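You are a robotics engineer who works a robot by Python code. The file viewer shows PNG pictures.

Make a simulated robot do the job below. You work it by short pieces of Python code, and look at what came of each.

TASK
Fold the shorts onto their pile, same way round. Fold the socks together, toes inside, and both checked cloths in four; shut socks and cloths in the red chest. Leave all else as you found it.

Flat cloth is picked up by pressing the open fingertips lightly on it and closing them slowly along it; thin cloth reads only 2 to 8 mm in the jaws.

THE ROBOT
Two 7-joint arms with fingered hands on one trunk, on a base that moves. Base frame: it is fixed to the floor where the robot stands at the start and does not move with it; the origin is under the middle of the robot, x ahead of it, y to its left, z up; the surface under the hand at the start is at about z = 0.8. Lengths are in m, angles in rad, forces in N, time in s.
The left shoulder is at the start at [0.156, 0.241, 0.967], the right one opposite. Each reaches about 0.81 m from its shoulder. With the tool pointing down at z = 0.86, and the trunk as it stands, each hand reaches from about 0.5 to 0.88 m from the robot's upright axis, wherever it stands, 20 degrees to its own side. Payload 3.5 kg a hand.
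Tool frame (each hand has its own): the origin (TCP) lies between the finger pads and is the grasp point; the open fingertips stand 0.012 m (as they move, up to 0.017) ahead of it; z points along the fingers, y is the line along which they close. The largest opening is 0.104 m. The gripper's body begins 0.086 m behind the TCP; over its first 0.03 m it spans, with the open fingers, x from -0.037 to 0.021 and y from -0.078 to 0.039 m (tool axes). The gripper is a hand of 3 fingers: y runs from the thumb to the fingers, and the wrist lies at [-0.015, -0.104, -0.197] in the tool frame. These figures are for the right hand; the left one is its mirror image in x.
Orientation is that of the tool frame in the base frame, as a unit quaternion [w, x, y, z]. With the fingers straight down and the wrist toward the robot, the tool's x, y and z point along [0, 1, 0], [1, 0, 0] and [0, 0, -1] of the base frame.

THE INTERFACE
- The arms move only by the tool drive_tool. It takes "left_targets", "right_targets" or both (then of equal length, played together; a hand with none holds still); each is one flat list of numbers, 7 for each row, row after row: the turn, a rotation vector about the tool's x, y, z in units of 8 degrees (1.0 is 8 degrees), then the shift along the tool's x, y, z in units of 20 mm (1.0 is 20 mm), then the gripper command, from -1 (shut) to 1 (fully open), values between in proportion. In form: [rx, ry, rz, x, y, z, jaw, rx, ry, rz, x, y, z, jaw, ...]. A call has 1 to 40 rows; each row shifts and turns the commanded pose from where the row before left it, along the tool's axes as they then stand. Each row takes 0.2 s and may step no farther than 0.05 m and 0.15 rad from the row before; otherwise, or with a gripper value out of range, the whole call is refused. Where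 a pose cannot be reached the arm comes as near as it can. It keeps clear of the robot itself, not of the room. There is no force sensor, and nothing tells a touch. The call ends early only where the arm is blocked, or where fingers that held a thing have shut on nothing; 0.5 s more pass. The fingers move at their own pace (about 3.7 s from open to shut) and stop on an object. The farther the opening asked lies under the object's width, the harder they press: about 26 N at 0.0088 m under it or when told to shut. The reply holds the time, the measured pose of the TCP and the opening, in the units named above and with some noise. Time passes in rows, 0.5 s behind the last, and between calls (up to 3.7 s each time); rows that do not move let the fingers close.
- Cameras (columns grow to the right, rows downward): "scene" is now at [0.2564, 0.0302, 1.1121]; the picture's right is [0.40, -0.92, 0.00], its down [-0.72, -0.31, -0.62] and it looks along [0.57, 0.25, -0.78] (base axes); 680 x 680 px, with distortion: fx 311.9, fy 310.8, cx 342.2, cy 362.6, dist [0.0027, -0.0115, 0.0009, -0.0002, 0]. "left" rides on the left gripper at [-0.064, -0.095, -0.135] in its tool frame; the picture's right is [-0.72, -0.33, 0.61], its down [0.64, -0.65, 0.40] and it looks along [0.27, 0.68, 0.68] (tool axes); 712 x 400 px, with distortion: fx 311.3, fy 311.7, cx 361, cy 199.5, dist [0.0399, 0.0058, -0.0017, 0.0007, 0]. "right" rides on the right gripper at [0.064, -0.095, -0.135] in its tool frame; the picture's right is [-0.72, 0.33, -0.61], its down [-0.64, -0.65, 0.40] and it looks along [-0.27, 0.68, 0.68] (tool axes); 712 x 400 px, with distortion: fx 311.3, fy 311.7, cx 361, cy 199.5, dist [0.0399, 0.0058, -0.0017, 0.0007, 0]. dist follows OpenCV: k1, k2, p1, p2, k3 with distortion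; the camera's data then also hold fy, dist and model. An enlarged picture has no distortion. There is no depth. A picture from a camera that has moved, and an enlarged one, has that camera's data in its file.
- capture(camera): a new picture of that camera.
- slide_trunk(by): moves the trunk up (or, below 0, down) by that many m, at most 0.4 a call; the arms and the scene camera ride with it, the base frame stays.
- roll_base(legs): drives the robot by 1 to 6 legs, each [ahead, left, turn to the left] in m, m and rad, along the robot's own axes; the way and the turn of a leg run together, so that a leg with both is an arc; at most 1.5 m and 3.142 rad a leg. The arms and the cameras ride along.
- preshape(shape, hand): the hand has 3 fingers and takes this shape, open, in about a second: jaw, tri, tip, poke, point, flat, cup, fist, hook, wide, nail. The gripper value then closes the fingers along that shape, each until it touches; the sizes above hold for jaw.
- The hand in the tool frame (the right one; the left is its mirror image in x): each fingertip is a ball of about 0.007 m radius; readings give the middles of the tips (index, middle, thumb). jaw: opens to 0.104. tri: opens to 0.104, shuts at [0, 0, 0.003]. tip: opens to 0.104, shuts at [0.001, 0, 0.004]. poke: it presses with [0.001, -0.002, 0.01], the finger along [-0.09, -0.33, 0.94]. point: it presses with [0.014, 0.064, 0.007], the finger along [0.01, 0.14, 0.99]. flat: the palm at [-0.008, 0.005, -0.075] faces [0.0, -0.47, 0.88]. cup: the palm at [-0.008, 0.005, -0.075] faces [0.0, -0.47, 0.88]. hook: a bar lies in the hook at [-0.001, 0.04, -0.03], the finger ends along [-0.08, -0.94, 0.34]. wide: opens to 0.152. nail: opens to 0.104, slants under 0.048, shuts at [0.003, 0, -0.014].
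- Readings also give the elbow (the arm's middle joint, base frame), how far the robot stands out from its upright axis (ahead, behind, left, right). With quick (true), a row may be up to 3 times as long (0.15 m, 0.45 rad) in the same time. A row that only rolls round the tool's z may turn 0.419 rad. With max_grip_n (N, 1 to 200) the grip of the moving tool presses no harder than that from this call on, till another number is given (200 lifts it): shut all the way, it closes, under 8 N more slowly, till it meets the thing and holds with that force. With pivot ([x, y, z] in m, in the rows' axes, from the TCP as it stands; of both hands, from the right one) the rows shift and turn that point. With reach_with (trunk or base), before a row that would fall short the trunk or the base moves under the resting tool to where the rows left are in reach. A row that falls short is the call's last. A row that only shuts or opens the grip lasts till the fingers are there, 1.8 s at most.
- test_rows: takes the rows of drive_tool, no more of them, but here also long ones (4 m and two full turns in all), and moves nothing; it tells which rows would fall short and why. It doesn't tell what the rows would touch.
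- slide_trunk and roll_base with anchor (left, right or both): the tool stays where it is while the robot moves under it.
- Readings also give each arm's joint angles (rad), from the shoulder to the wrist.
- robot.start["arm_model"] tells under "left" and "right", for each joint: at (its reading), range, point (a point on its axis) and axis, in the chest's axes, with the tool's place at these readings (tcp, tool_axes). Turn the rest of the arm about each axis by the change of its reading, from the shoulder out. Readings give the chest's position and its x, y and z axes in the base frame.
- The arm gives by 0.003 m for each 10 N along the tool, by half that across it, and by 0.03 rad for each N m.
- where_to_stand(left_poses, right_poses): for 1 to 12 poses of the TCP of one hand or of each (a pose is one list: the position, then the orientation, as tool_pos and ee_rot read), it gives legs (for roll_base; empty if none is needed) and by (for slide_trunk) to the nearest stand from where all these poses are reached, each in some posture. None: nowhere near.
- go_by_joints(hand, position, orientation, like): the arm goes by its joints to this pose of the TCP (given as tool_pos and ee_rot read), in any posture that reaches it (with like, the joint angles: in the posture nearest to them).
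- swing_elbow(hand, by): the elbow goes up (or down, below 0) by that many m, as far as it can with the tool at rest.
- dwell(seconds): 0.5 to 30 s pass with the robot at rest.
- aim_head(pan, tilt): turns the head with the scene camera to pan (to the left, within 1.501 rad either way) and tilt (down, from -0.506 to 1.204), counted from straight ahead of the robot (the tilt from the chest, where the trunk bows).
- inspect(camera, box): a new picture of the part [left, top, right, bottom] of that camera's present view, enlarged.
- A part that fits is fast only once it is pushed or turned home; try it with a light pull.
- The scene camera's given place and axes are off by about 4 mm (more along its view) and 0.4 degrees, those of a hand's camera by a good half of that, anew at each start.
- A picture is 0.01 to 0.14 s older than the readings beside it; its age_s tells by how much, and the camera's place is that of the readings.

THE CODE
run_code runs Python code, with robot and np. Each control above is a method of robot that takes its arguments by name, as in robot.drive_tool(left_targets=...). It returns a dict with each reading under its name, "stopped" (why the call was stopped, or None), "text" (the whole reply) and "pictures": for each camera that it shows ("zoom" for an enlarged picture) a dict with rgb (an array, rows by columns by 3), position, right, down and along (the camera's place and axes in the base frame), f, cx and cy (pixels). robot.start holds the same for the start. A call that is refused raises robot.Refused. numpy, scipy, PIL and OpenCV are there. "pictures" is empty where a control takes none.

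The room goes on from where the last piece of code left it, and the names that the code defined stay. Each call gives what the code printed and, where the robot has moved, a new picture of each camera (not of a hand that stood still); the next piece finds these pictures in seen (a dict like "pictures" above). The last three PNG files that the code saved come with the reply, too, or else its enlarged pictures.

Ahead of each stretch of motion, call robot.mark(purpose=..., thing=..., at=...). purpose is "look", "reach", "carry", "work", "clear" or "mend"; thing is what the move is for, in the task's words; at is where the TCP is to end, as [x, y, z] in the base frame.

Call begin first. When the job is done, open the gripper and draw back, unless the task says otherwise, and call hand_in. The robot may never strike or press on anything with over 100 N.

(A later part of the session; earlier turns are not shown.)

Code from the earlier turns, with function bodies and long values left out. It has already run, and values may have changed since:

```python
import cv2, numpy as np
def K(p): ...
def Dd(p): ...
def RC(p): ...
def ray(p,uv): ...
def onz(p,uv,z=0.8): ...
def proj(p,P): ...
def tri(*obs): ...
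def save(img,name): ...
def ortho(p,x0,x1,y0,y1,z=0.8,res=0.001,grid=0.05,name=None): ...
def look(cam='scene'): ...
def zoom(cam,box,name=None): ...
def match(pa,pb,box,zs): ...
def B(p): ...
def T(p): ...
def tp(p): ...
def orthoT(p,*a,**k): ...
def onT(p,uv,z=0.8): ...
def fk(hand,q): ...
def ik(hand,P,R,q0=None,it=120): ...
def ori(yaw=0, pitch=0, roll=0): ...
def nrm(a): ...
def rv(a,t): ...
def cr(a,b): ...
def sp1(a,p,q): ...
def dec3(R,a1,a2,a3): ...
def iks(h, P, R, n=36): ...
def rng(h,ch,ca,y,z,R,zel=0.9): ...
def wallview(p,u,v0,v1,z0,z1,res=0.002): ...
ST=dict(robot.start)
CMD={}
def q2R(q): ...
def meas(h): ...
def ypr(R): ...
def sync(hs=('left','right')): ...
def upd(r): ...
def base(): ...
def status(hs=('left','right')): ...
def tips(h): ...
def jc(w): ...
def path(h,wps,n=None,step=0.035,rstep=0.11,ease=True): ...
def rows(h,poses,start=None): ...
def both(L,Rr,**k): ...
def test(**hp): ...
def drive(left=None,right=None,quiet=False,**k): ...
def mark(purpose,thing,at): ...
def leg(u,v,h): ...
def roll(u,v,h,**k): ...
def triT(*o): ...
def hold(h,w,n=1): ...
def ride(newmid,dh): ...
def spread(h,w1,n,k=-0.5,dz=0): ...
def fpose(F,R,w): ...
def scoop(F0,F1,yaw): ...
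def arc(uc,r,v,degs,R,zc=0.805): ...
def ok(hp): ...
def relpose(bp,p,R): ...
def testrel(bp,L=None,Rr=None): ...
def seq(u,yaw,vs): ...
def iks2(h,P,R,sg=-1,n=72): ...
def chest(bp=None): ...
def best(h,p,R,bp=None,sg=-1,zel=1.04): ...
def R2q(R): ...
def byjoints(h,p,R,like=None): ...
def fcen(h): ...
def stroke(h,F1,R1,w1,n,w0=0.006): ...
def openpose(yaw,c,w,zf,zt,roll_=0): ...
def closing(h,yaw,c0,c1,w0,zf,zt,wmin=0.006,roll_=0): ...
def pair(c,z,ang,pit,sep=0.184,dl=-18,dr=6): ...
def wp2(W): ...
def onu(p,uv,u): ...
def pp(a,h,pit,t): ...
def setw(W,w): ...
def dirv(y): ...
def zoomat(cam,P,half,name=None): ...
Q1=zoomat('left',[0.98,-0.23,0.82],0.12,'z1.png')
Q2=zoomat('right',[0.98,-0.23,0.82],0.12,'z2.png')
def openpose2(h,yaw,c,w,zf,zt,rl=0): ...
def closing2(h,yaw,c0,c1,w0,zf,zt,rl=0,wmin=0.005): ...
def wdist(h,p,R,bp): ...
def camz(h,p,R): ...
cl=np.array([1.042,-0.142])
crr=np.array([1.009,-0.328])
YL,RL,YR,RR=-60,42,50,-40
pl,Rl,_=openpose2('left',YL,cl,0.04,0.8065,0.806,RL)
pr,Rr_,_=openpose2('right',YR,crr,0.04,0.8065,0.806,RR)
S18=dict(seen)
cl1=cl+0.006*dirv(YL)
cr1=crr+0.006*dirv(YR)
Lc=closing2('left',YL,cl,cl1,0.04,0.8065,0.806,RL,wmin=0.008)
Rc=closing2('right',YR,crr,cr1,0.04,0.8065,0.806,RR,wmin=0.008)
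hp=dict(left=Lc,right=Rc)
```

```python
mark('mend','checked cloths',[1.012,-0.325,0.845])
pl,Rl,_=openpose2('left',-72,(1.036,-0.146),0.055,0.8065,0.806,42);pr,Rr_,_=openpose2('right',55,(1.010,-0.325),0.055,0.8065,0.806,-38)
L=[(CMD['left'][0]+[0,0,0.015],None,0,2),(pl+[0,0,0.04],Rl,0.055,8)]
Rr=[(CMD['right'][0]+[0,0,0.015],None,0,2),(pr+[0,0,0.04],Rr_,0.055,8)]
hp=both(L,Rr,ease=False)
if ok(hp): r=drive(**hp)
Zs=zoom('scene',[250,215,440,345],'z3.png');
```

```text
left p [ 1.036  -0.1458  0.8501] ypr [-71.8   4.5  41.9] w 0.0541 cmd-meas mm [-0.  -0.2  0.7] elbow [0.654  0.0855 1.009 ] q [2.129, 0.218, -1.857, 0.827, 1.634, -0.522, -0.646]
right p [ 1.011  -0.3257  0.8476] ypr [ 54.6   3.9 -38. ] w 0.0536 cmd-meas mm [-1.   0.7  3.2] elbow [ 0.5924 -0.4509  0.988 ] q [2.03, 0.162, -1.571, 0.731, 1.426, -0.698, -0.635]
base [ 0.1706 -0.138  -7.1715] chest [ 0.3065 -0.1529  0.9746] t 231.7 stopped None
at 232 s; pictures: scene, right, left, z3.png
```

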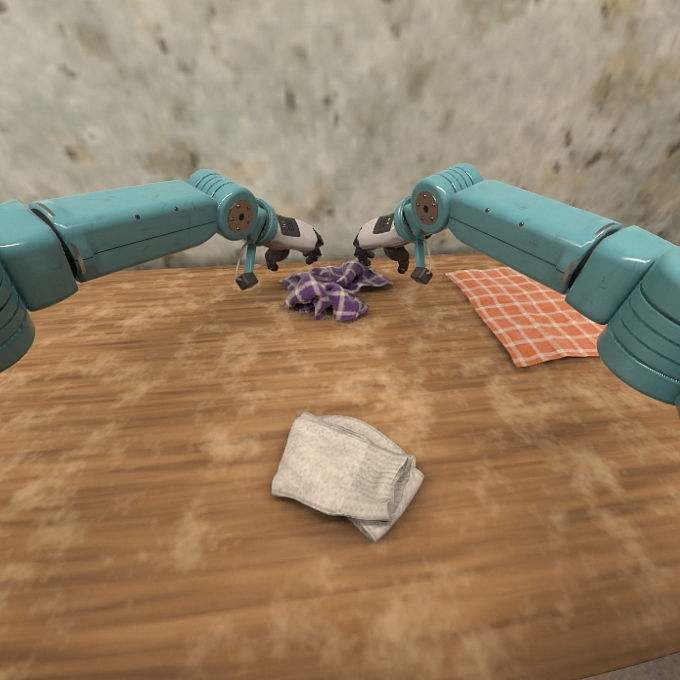

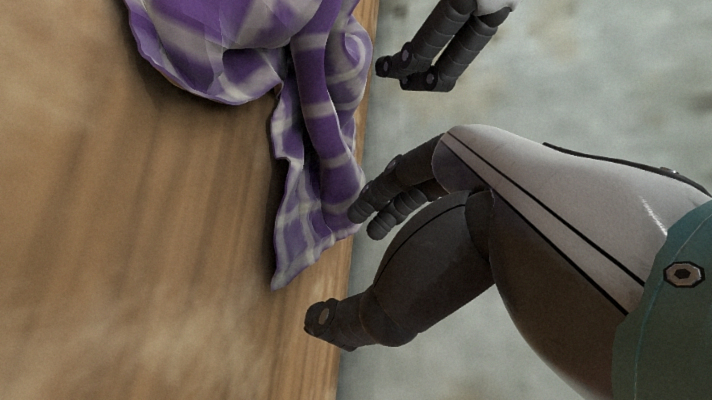

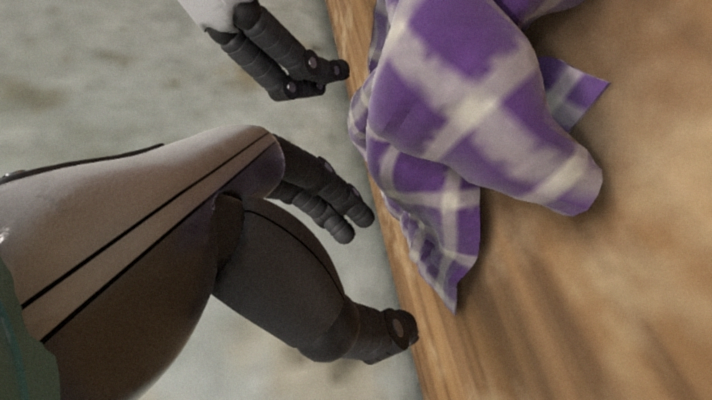

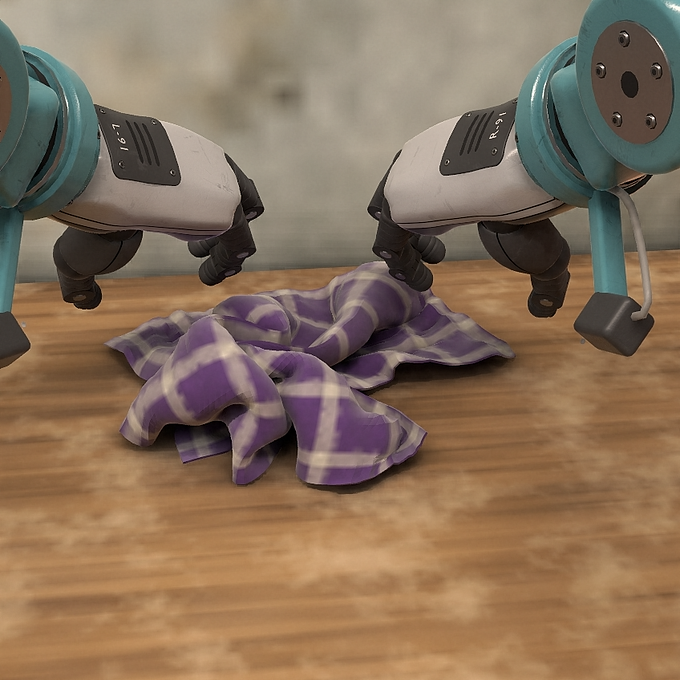

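```python
sync();S19=dict(seen)
print(triT((Zs,(514,356)),(S19['right'],(272,291))),triT((Zs,(105,343)),(S19['left'],(455,313))))
print(onT(Zs,[(514,356),(105,343)],0.809))
ims=[orthoT(p,0.94,1.12,-0.38,-0.08,z=0.809,res=0.0005,grid=0.02) for p in (Zs,S19['left'],S19['right'])]
save(np.vstack(ims),'o1.png')
```

```text
(array([ 1.0053, -0.3477,  0.8036]), array([0.3, 0.3])) (array([ 1.0481, -0.1121,  0.8037]), array([0.7, 0.7]))
[[ 0.9952 -0.3447  0.809 ]
 [ 1.0395 -0.113   0.809 ]]
at 232 s; pictures: o1.png
```

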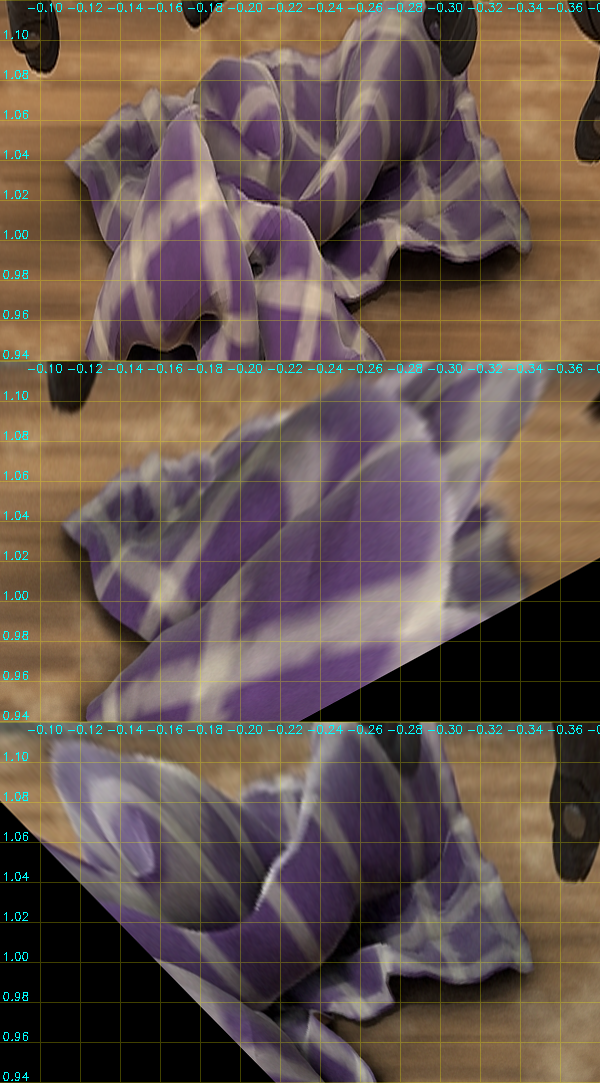

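```python
YL,RL,YR,RR=-82,44,72,-43
cl=np.array([1.041,-0.157]);crr=np.array([1.0135,-0.304])
pl,Rl,_=openpose2('left',YL,cl,0.05,0.8072,0.8058,RL);pr,Rr_,_=openpose2('right',YR,crr,0.05,0.8072,0.8058,RR)
print(wdist('left',pl,Rl,None),wdist('right',pr,Rr_,None),camz('left',pl,Rl),camz('right',pr,Rr_))
L=[(pl+[-0.004,0,0.03],Rl,0.05,3),(pl,None,None,4)];Rr=[(pr+[-0.004,0,0.03],Rr_,0.05,3),(pr,None,None,4)]
hp=both(L,Rr);mark('mend','checked cloths',pr)
if ok(hp): r=drive(**hp)
print(tips('left'),tips('right'))
```

```text
0.5631132895268597 0.5644262691120018 0.8542423668611606 0.8567658995215475
left p [ 1.0405 -0.1573  0.8134] ypr [-82.2   5.2  44.2] w 0.0495 cmd-meas mm [ 0.5  0.3 -2.3] elbow [0.657  0.0807 0.965 ] q [1.958, 0.209, -1.63, 0.71, 1.799, -0.511, -1.159]
right p [ 1.0133 -0.3031  0.8137] ypr [ 72.2   5.6 -43.2] w 0.049 cmd-meas mm [ 0.2 -0.9 -2.6] elbow [ 0.5914 -0.4558  0.947 ] q [1.873, 0.176, -1.365, 0.695, 1.639, -0.628, -1.239]
base [ 0.1706 -0.138  -7.1715] chest [ 0.3055 -0.1528  0.975 ] t 233.8 stopped None
[[ 1.0427 -0.1906  0.8102]
 [ 1.0551 -0.1868  0.8213]
 [ 1.0389 -0.1248  0.8084]] [[ 1.0213 -0.2715  0.8105]
 [ 1.0333 -0.2769  0.8214]
 [ 1.0061 -0.3352  0.8086]]
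at 234 s; pictures: scene, right, left
```

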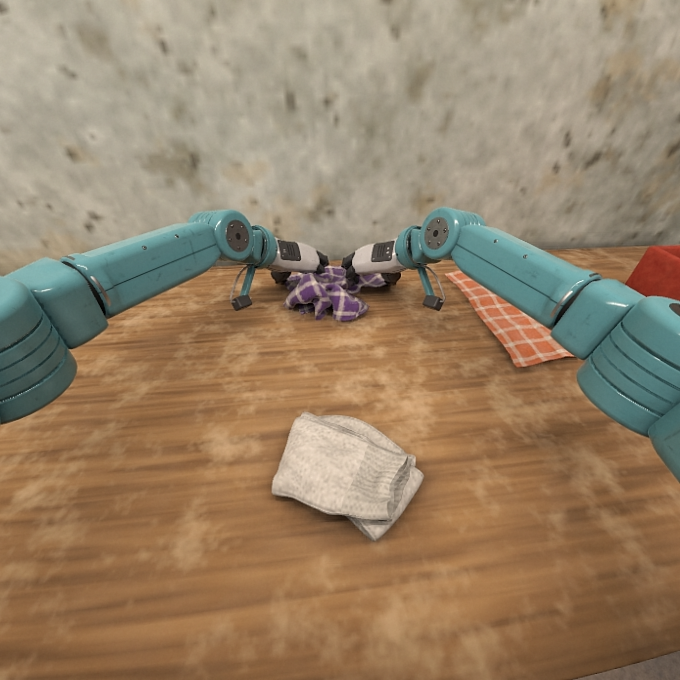

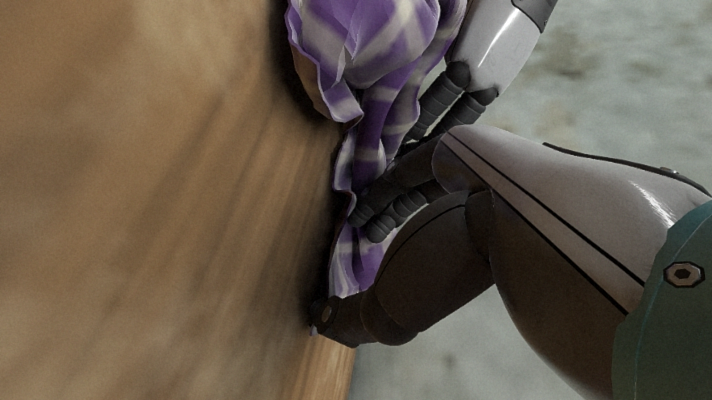

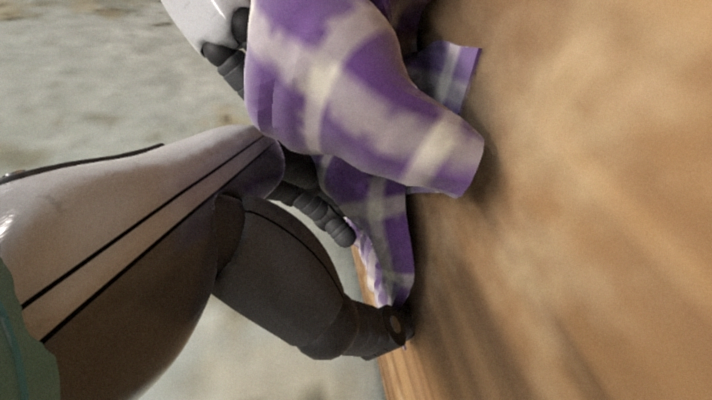

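```python
Lc=closing2('left',YL,cl,cl,0.05,0.8062,0.8056,RL,wmin=0.010);Rc=closing2('right',YR,crr,crr,0.05,0.8062,0.8056,RR,wmin=0.010)
print(len(Lc),[w for _,_,w in Lc])
r=drive(left=Lc[:6],right=Rc[:6]);print(tips('left'),tips('right'))
zoom('right',[270,170,470,340],'z1.png');zoom('left',[280,190,480,360],'z2.png');
```

```text
11 [0.045000000000000005, 0.04, 0.035, 0.030000000000000002, 0.025, 0.020000000000000004, 0.015, 0, 0, 0, 0]
left p [ 1.0404 -0.1565  0.8123] ypr [-82.1   8.9  44.3] w 0.015 cmd-meas mm [ 0.6 -0.5 -1.9] elbow [0.6567 0.0931 0.962 ] q [1.95, 0.25, -1.649, 0.763, 1.859, -0.442, -1.166]
right p [ 1.0132 -0.303   0.8132] ypr [ 72.2   8.9 -43.1] w 0.02 cmd-meas mm [ 0.3 -1.  -2.8] elbow [ 0.5884 -0.4644  0.939 ] q [1.847, 0.202, -1.333, 0.73, 1.658, -0.597, -1.25]
base [ 0.1706 -0.138  -7.1715] chest [ 0.3056 -0.1528  0.9748] t 235.7 stopped None
[[ 1.0396 -0.1694  0.8079]
 [ 1.0513 -0.1669  0.8196]
 [ 1.0408 -0.1468  0.8089]] [[ 1.0174 -0.2855  0.8074]
 [ 1.0284 -0.2912  0.8204]
 [ 1.0107 -0.3189  0.8096]]
at 236 s; pictures: scene, right, left, z1.png, z2.png
```

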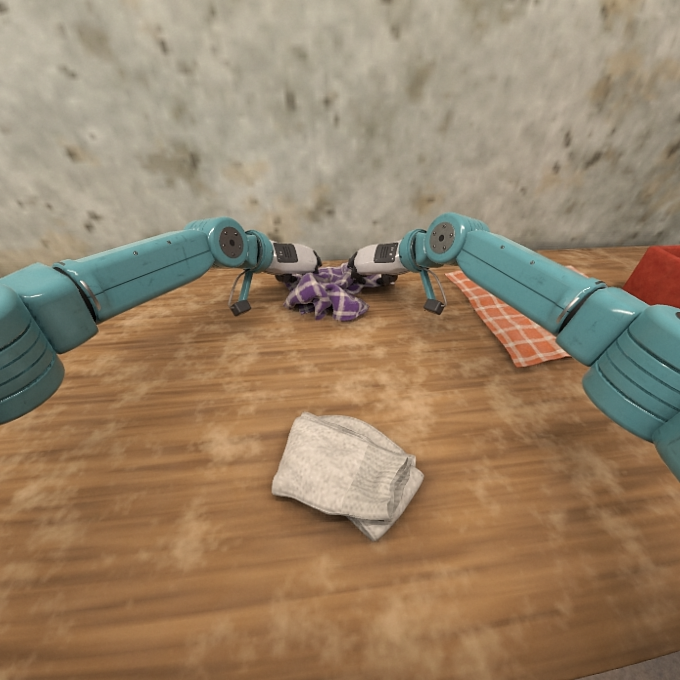

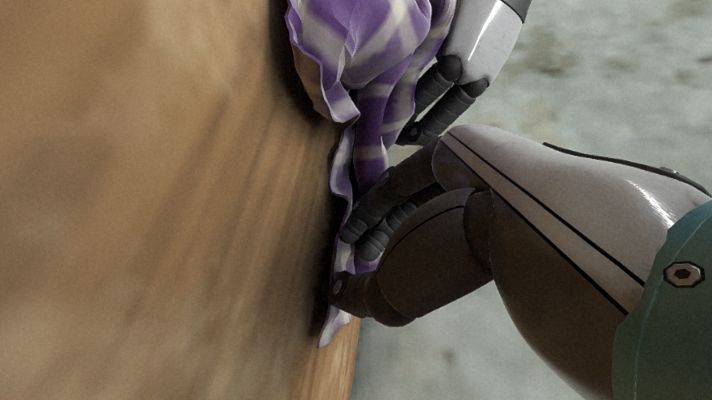

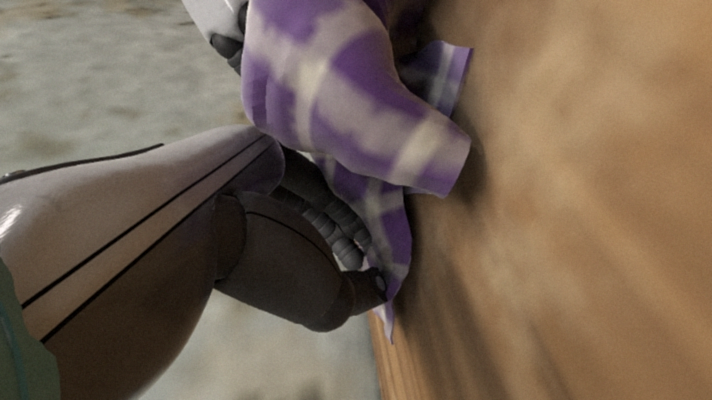

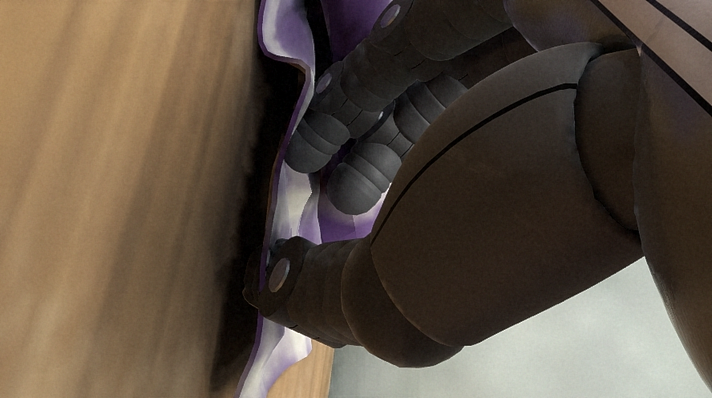

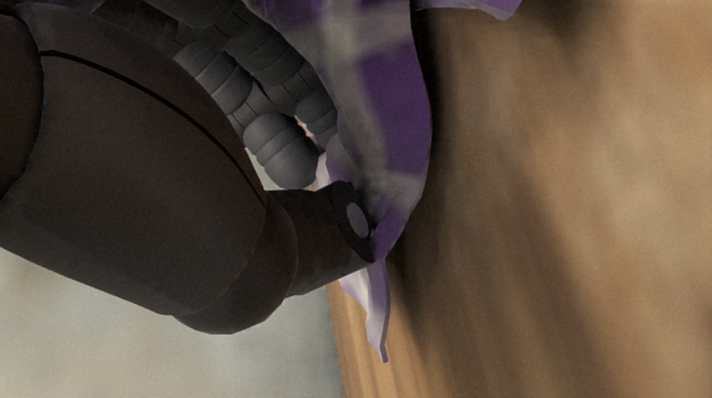

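```python
def dragp(h,yaw0,yaw1,c0,c1,w,rl0,rl1,n,zf=0.8058,zt=0.8066):
    out=[]
    for i in range(1,n+1):
        s=i/n;s=s*s*(3-2*s);out.append(openpose2(h,yaw0+(yaw1-yaw0)*s,np.array(c0)+(np.array(c1)-c0)*s,w,zf,zt,rl0+(rl1-rl0)*s))
    return out
Lp=dragp('left',YL,-75,cl,(0.895,-0.118),0.02,RL,20,14);Rp=dragp('right',YR,70,crr,(0.875,-0.338),0.02,RR,-20,14)
hp=dict(left=Lp,right=Rp);mark('mend','checked cloths',Rp[-1][0])
if ok(hp):
    r=drive(**hp);print(tips('left'),tips('right'))
    Zs=zoom('scene',[220,215,470,400],'z3.png');
```

```text
left p [ 0.8957 -0.1181  0.8136] ypr [-75.3   4.   20.2] w 0.015 cmd-meas mm [-0.7  0.1 -3.1] elbow [0.6313 0.1909 1.028 ] q [2.224, 0.574, -1.885, 1.454, 1.765, -0.646, -0.445]
right p [ 0.8757 -0.3368  0.8137] ypr [ 70.6   3.9 -20.6] w 0.0207 cmd-meas mm [-0.7 -1.2 -3.2] elbow [ 0.5429 -0.568   0.971 ] q [1.965, 0.583, -1.478, 1.33, 1.737, -0.894, -0.775]
base [ 0.1706 -0.138  -7.1715] chest [ 0.3061 -0.1528  0.9745] t 239.0 stopped None
[[ 0.8959 -0.1338  0.8091]
 [ 0.9093 -0.1276  0.8156]
 [ 0.8939 -0.1054  0.8101]] [[ 0.8771 -0.319   0.8076]
 [ 0.8923 -0.3249  0.815 ]
 [ 0.8704 -0.3539  0.8093]]
at 239 s; pictures: scene, right, left, z3.png
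```

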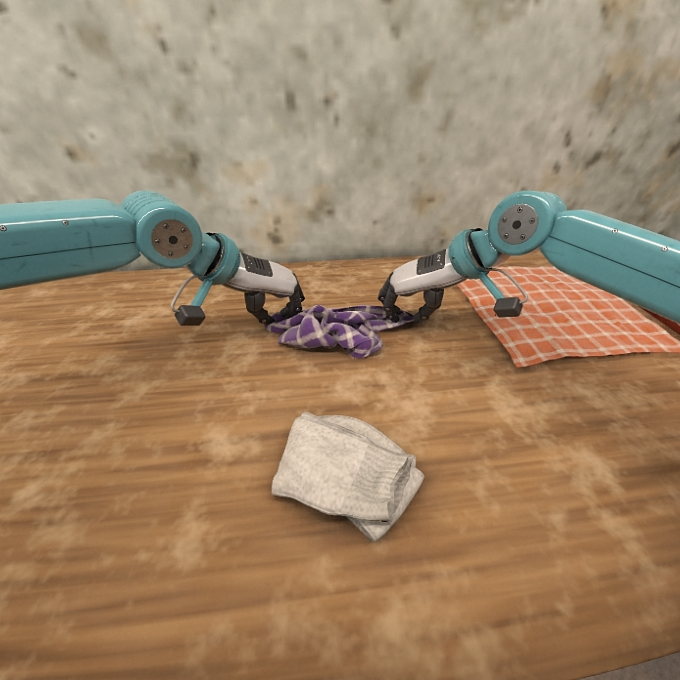

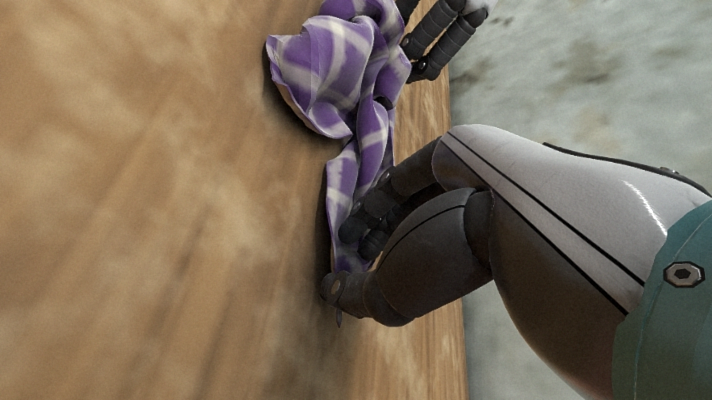

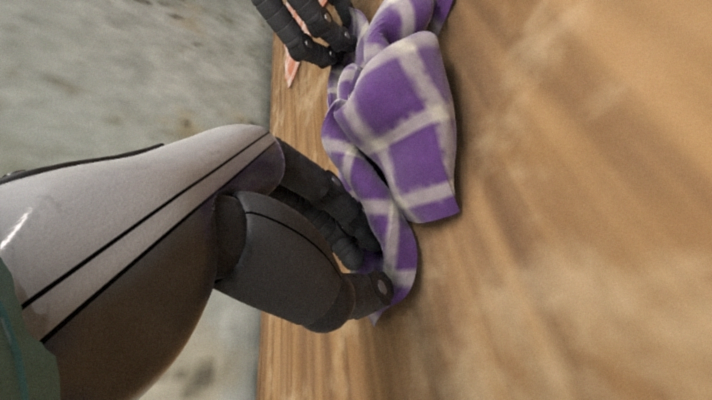

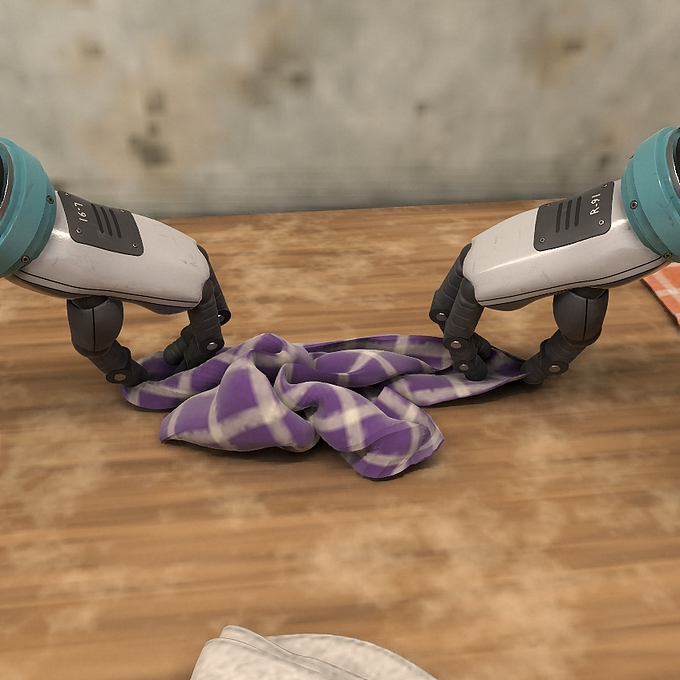

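```python
mark('mend','checked cloths',[0.885,-0.345,0.90])
L=[(CMD['left'][0]+[0,0,0.025],None,0.02,2),((0.895,-0.11,0.90),ori(-20,0,0),0.06,10)]
Rr=[(CMD['right'][0]+[0,0,0.025],None,0.02,2),((0.88,-0.35,0.90),ori(20,0,0),0.06,10)]
hp=both(L,Rr)
if ok(hp): r=drive(**hp)
S20={c:look(c) for c in('scene','left','right')}
Zs=zoom('scene',[220,215,470,400],'z3.png')
ims=[orthoT(p,0.76,0.98,-0.42,-0.04,z=0.808,res=0.0005,grid=0.02) for p in (Zs,S20['left'],S20['right'])]
save(np.vstack(ims),'o1.png')
```

```text
left p [ 0.8952 -0.1096  0.8997] ypr [-20.   -0.3   0.4] w 0.0582 cmd-meas mm [-0.2 -0.4  0.3] elbow [0.6141 0.1455 1.109 ] q [2.534, 0.4, -2.058, 1.354, 1.719, -0.956, 0.719]
right p [ 0.8796 -0.35    0.9002] ypr [20.3  0.1 -0.1] w 0.06 cmd-meas mm [ 0.4 -0.  -0.2] elbow [ 0.5502 -0.5399  1.041 ] q [2.239, 0.478, -1.592, 1.223, 1.576, -1.134, 0.309]
base [ 0.1706 -0.138  -7.1715] chest [ 0.3073 -0.1528  0.9729] t 242.5 stopped None
at 242 s; pictures: scene, right, left, z3.png, o1.png
```

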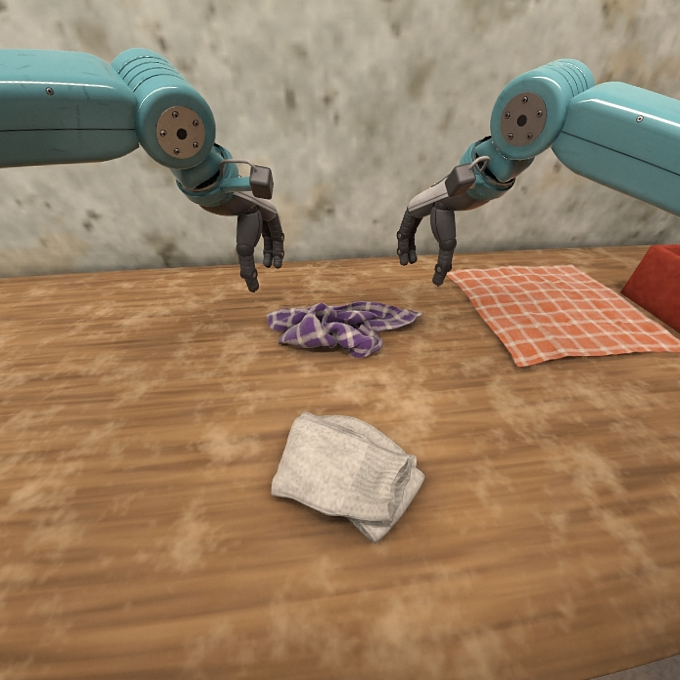

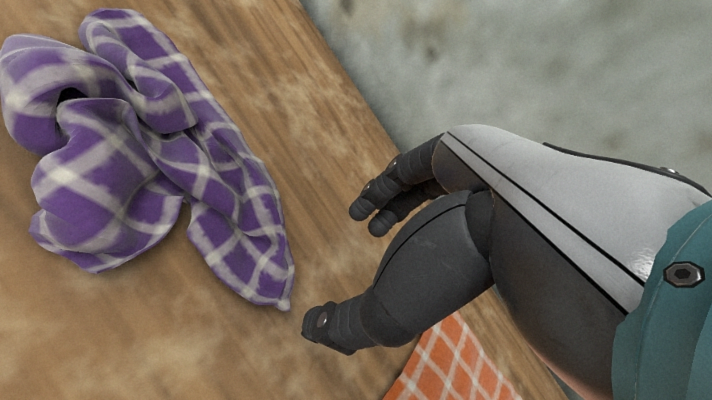

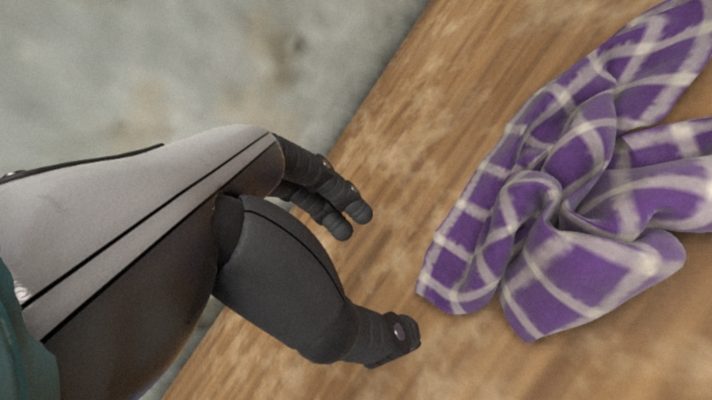

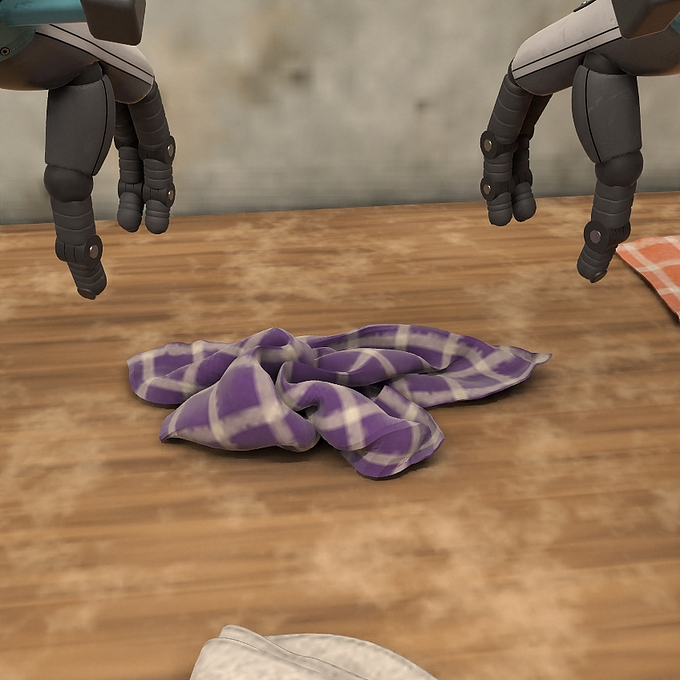

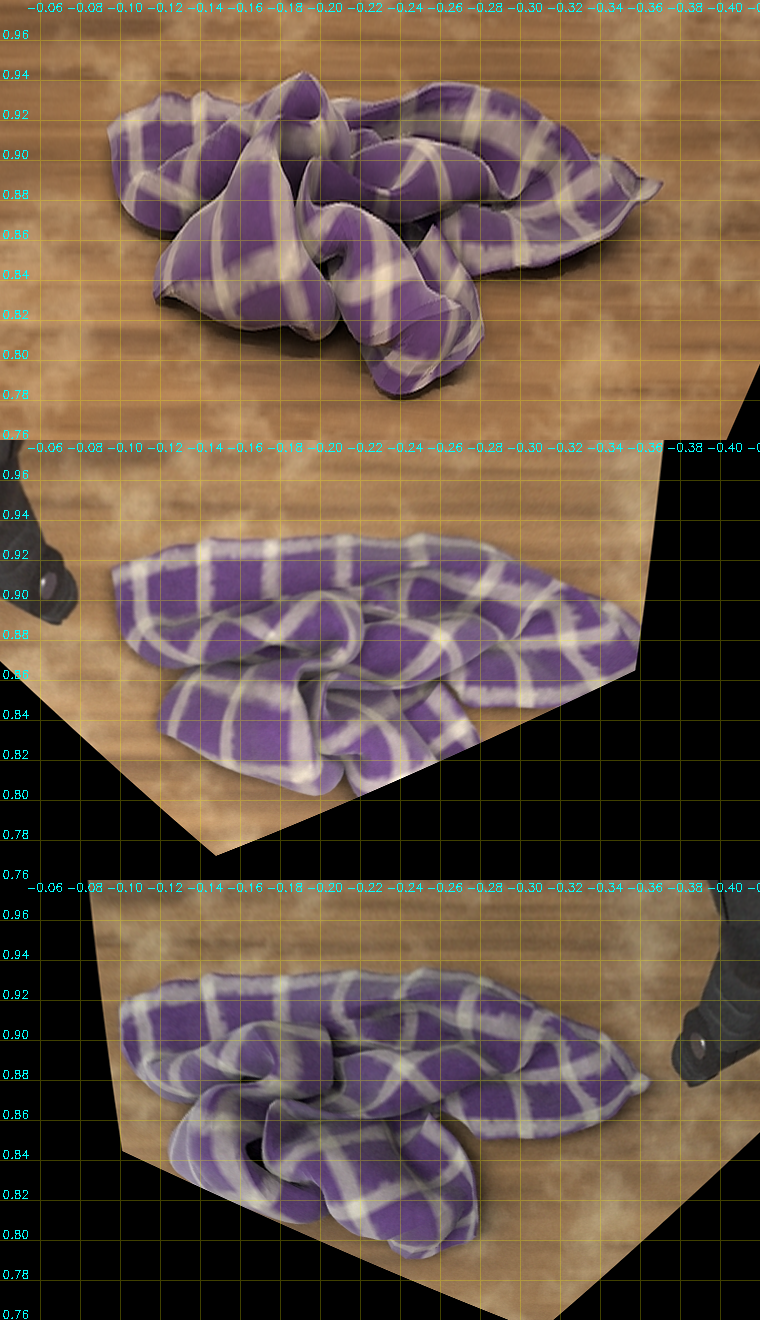

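```python
sync()
cl=np.array([0.896,-0.117]);crr=np.array([0.880,-0.336]);YL,YR=-5,5
pl,Rl,_=openpose(YL,cl,0.044,0.8062,0.806);pr,Rr_,_=openpose(YR,crr,0.042,0.8062,0.806)
L=[(pl+[0,0,0.035],Rl,0.044,4),(pl,None,None,4)];Rr=[(pr+[0,0,0.035],Rr_,0.042,4),(pr,None,None,4)]
hp=both(L,Rr);mark('reach','checked cloths',pr)
if ok(hp): r=drive(**hp)
print(tips('left'),tips('right'))
Lc=closing('left',YL,cl,cl,0.044,0.8062,0.806,wmin=0.006);Rc=closing('right',YR,crr,crr,0.042,0.8062,0.806,wmin=0.004)
print(len(Lc),len(Rc))
mark('work','checked cloths',pr)
r=drive(left=Lc,right=Rc);print(tips('left'),tips('right'))
zoom('right',[250,170,470,340],'z1.png');zoom('left',[280,190,500,360],'z2.png');
```

```text
left p [ 0.8959 -0.1176  0.8125] ypr [-5.1  1.4 -0. ] w 0.0451 cmd-meas mm [ 0.1  0.6 -2.8] elbow [0.6307 0.1234 1.086 ] q [2.429, 0.323, -2.169, 1.457, 1.41, -0.92, 1.279]
right p [ 0.8797 -0.3356  0.8125] ypr [5.  1.5 0.3] w 0.0419 cmd-meas mm [ 0.3 -0.4 -2.8] elbow [ 0.5567 -0.5383  1.017 ] q [2.155, 0.469, -1.751, 1.401, 1.272, -1.021, 0.853]
base [ 0.1706 -0.138  -7.1715] chest [ 0.3054 -0.1527  0.9755] t 244.9 stopped None
[[ 0.9241 -0.1258  0.8088]
 [ 0.9257 -0.1089  0.8101]
 [ 0.8658 -0.1139  0.8093]] [[ 0.9073 -0.327   0.8088]
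 [ 0.9089 -0.3446  0.8088]
 [ 0.8523 -0.3374  0.8091]]
11 11
STOPPED/SHORT stopped in row 11 (left hand): the held thing left the tool; the commanded pose is now the measured one
left p [ 0.8961 -0.1186  0.8121] ypr [-5.1  4.  -0.2] w 0.0 cmd-meas mm [-0.1  1.6 -2.4] elbow [0.6312 0.1305 1.081 ] q [2.41, 0.351, -2.135, 1.51, 1.299, -0.939, 1.353]
right p [ 0.881  -0.3359  0.813 ] ypr [5.1 4.7 0.2] w 0.003 cmd-meas mm [-1.  -0.1 -3.3] elbow [ 0.5518 -0.5464  1.016 ] q [2.154, 0.499, -1.756, 1.463, 1.194, -0.988, 0.92]
base [ 0.1706 -0.138  -7.1715] chest [ 0.306  -0.1528  0.9753] t 248.3 stopped stopped in row 11 (left hand): the held thing left the tool; the commanded pose is now the measured one
Traceback (most recent call last):
  File "code99", line 12, in <module>
    r=drive(left=Lc,right=Rc);print(tips('left'),tips('right'))
  File "code10", line 72, in drive
    print('STOPPED/SHORT',r['stopped']);status(tuple(hp));sync(tuple(hp));raise RuntimeError('short')
                                                                          ^^^^^^^^^^^^^^^^^^^^^^^^^^^
RuntimeError: short
at 248 s; pictures: scene, right, left
```

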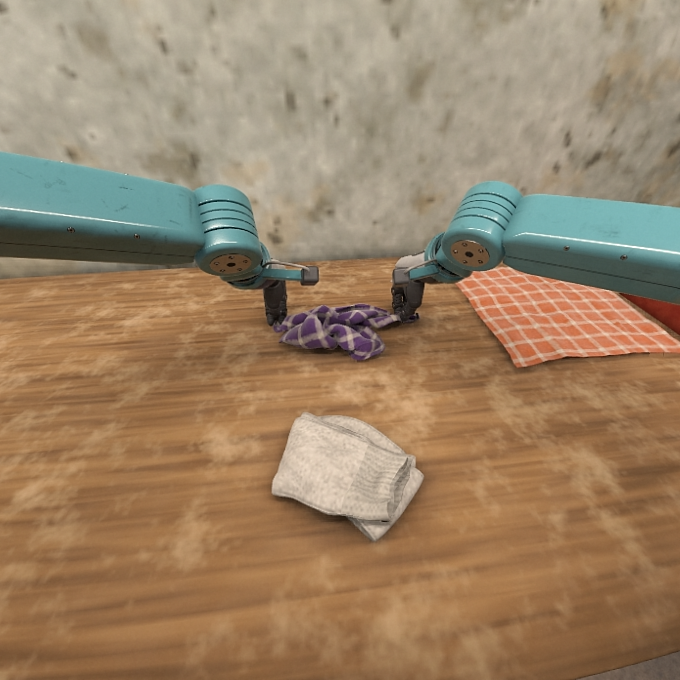

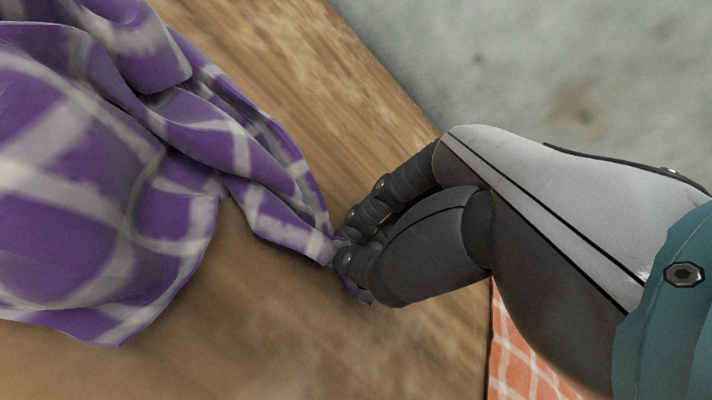

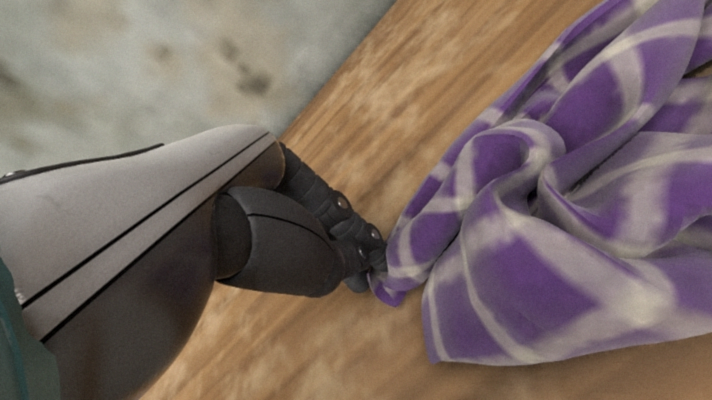

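```python
print(ST['left_fingertips'],ST['right_fingertips'])
zoom('left',[300,200,480,340],'z1.png');zoom('scene',[240,280,330,370],'z2.png');zoom('right',[250,190,430,330],'z3.png');
```

```text
[[-0.0058, 0.0013, 0.0029], [0.0134, -0.0003, 0.0029], [0.0022, 0.0085, -0.002]] [[0.007, 0.0096, 0.0044], [-0.0108, 0.0068, 0.0016], [0.0013, -0.0021, 0.0006]]
at 251 s; pictures: z1.png, z2.png, z3.png
```

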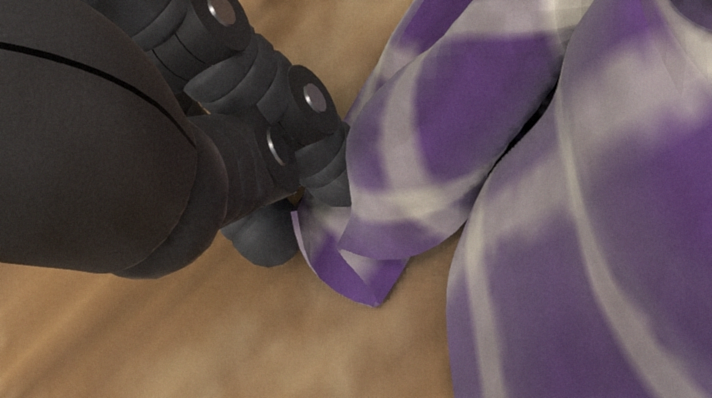

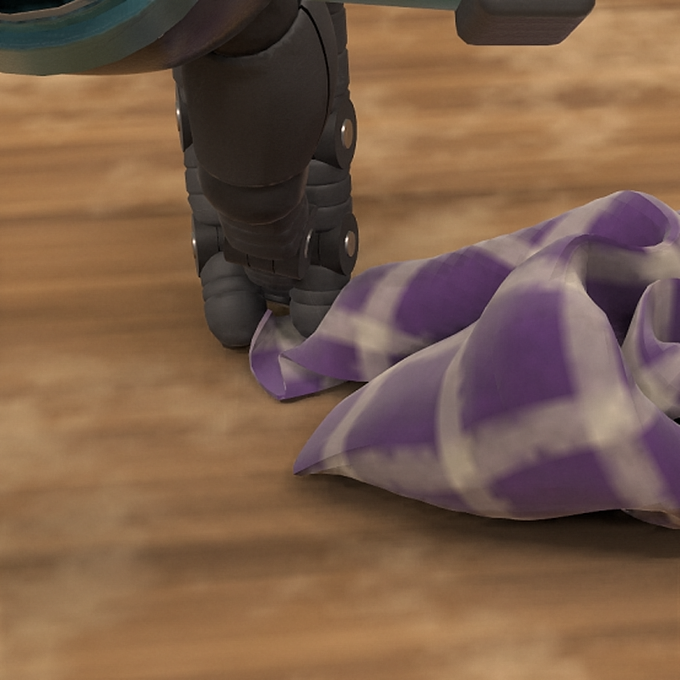

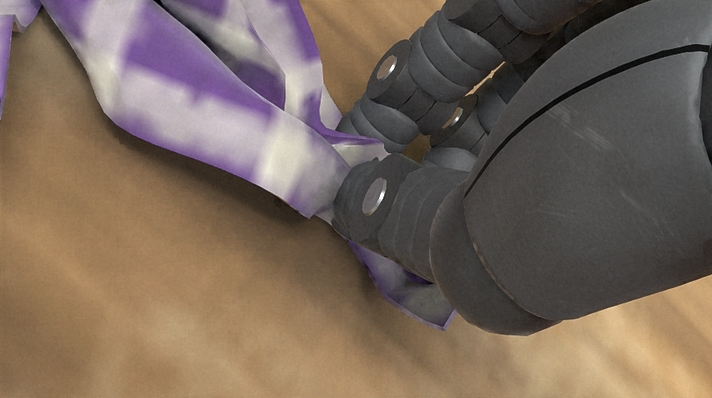

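```python
CMD['right']=Rc[-1]
mark('mend','checked cloths',[0.885,-0.09,0.885])
L=[(CMD['left'][0]+[0,0.008,0.002],None,0.02,4),((0.89,-0.095,0.85),None,0.04,3),((0.885,-0.09,0.885),ori(-20,0),0.05,3)]
r=drive(left=path('left',L,ease=False))
Zl=zoomat('left',[0.89,-0.14,0.815],0.07,'z1.png');Zs=zoom('scene',[240,275,340,375],'z2.png')
ims=[orthoT(p,0.82,0.96,-0.22,-0.06,z=0.81,res=0.0003,grid=0.02) for p in (Zs,Zl)]
save(np.hstack(ims),'o1.png')
```

```text
left p [ 0.8856 -0.0896  0.8838] ypr [-20.    0.3  -0.2] w 0.0488 cmd-meas mm [-0.6 -0.4  1.2] elbow [0.6125 0.1756 1.096 ] q [2.487, 0.504, -2.011, 1.475, 1.602, -0.956, 0.78]
base [ 0.1706 -0.138  -7.1715] chest [ 0.3061 -0.1529  0.9752] t 256.1 stopped None
at 256 s; pictures: scene, left, z1.png, z2.png, o1.png
```

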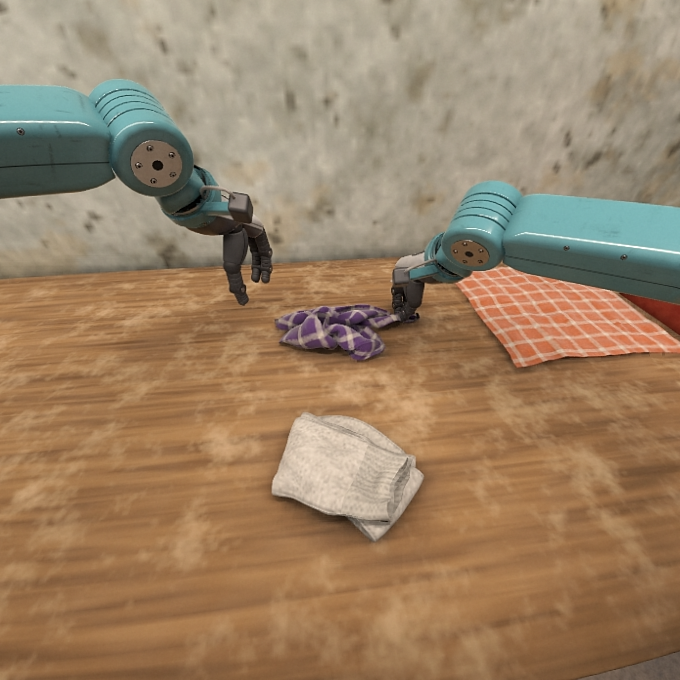

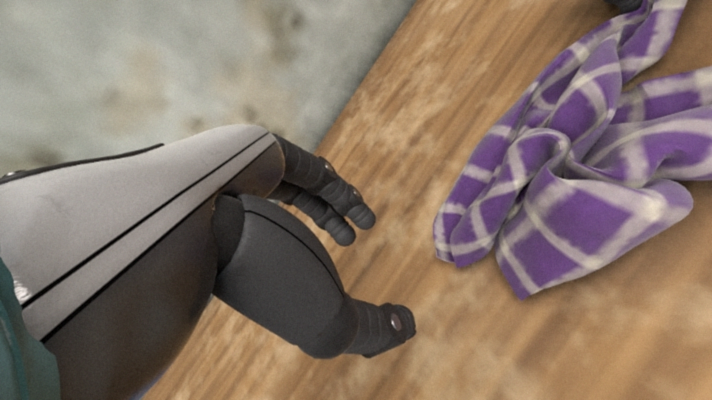

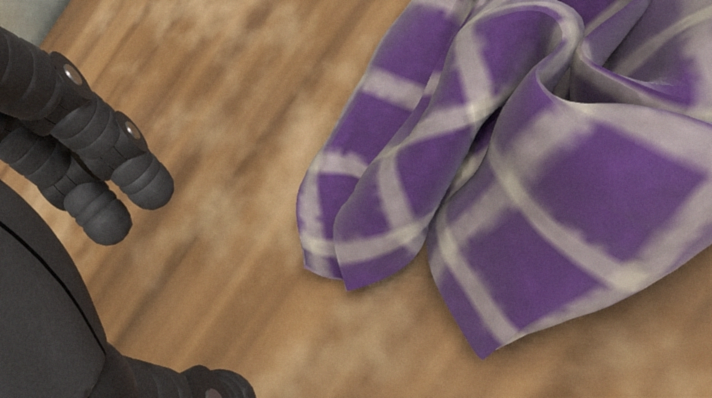

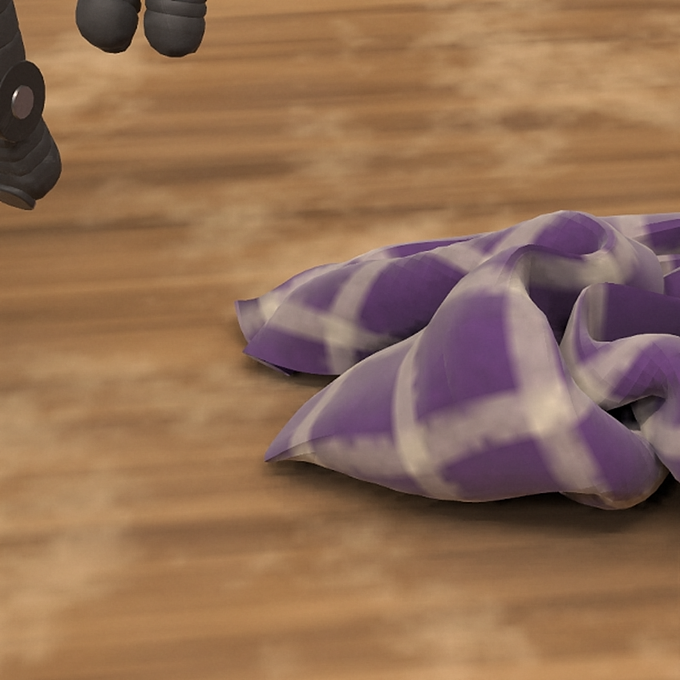

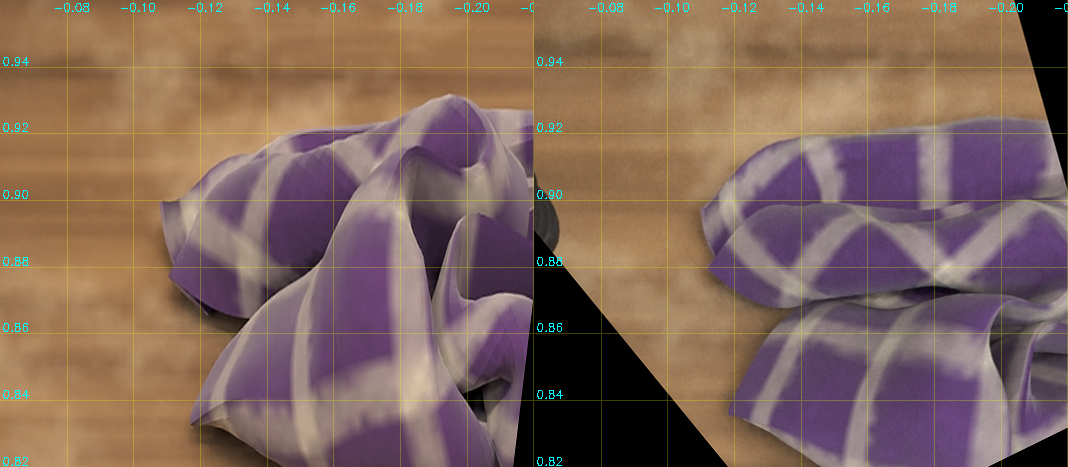

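```python
mark('carry','checked cloths',[0.82,-0.22,1.25])
Rr=[((0.88,-0.336,0.86),ori(8,5),None,3),((0.87,-0.31,1.02),ori(20,20),None,6),((0.82,-0.22,1.25),ori(30,45),None,9)]
L=[((0.86,-0.03,0.92),ori(-25,0),0.04,4),((0.80,0.03,0.97),ori(-45,20),None,6),((0.76,0.02,0.99),ori(-55,35),None,8)]
hp=both(L,Rr)
if ok(hp): r=drive(**hp)
```

```text
left p [0.7605 0.0205 0.9889] ypr [-54.9  35.1   0.2] w 0.0407 cmd-meas mm [-0.5 -0.5  1.1] elbow [0.456 0.366 1.005] q [2.527, 1.408, -1.756, 2.075, 2.065, -0.611, -0.232]
right p [ 0.8179 -0.2215  1.2525] ypr [30.1 45.1 -0.1] w 0.0025 cmd-meas mm [ 2.1  1.5 -2.5] elbow [ 0.5049 -0.5176  1.148 ] q [2.609, 0.419, -1.314, 1.316, 1.445, -0.876, 0.539]
base [ 0.1706 -0.138  -7.1715] chest [ 0.3056 -0.1528  0.9763] t 261.0 stopped None
at 261 s; pictures: scene, right, left
```

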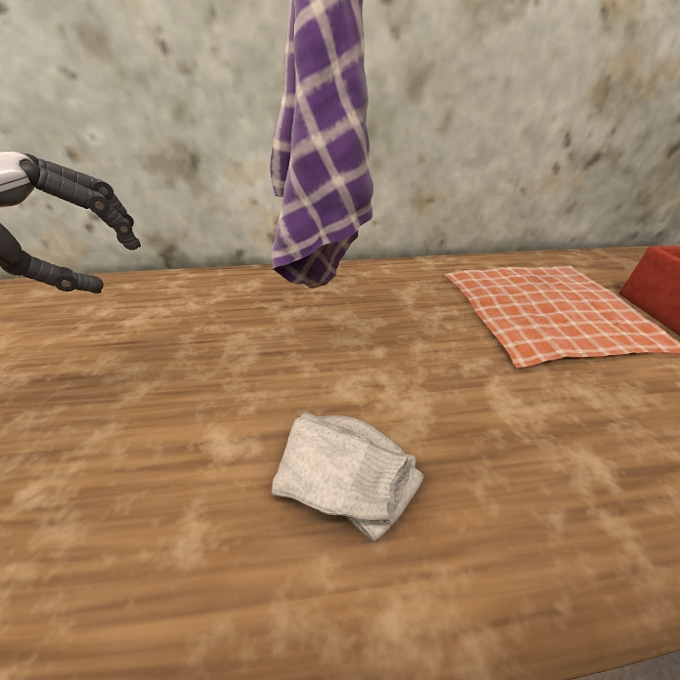

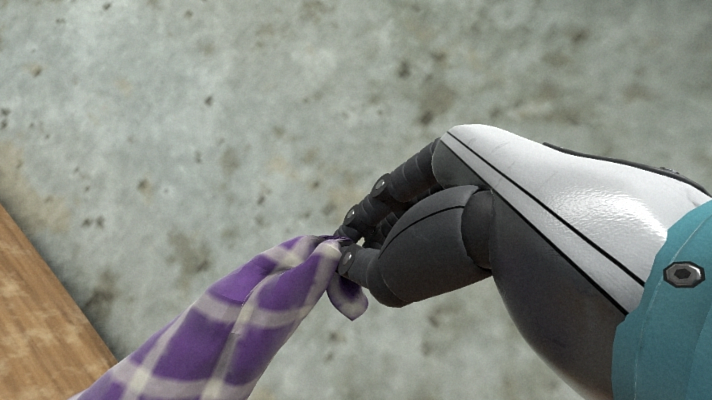

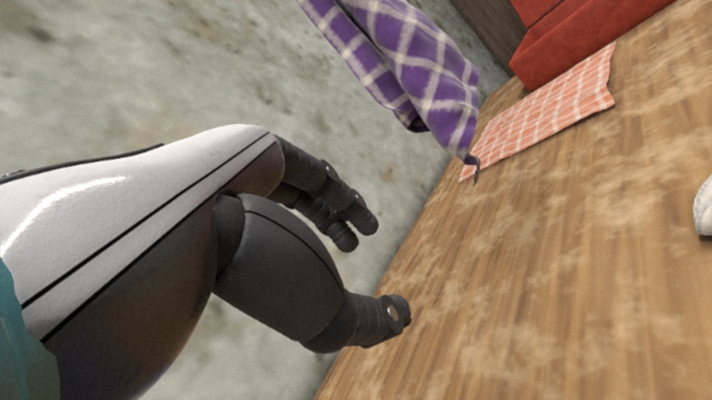

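```python
Zs=zoom('scene',[200,60,450,310],'z1.png');Zl=zoom('left',[270,0,590,190],'z2.png');Zr=zoom('right',[0,190,400,400],'z3.png')
```

```text
at 264 s; pictures: z1.png, z2.png, z3.png
```

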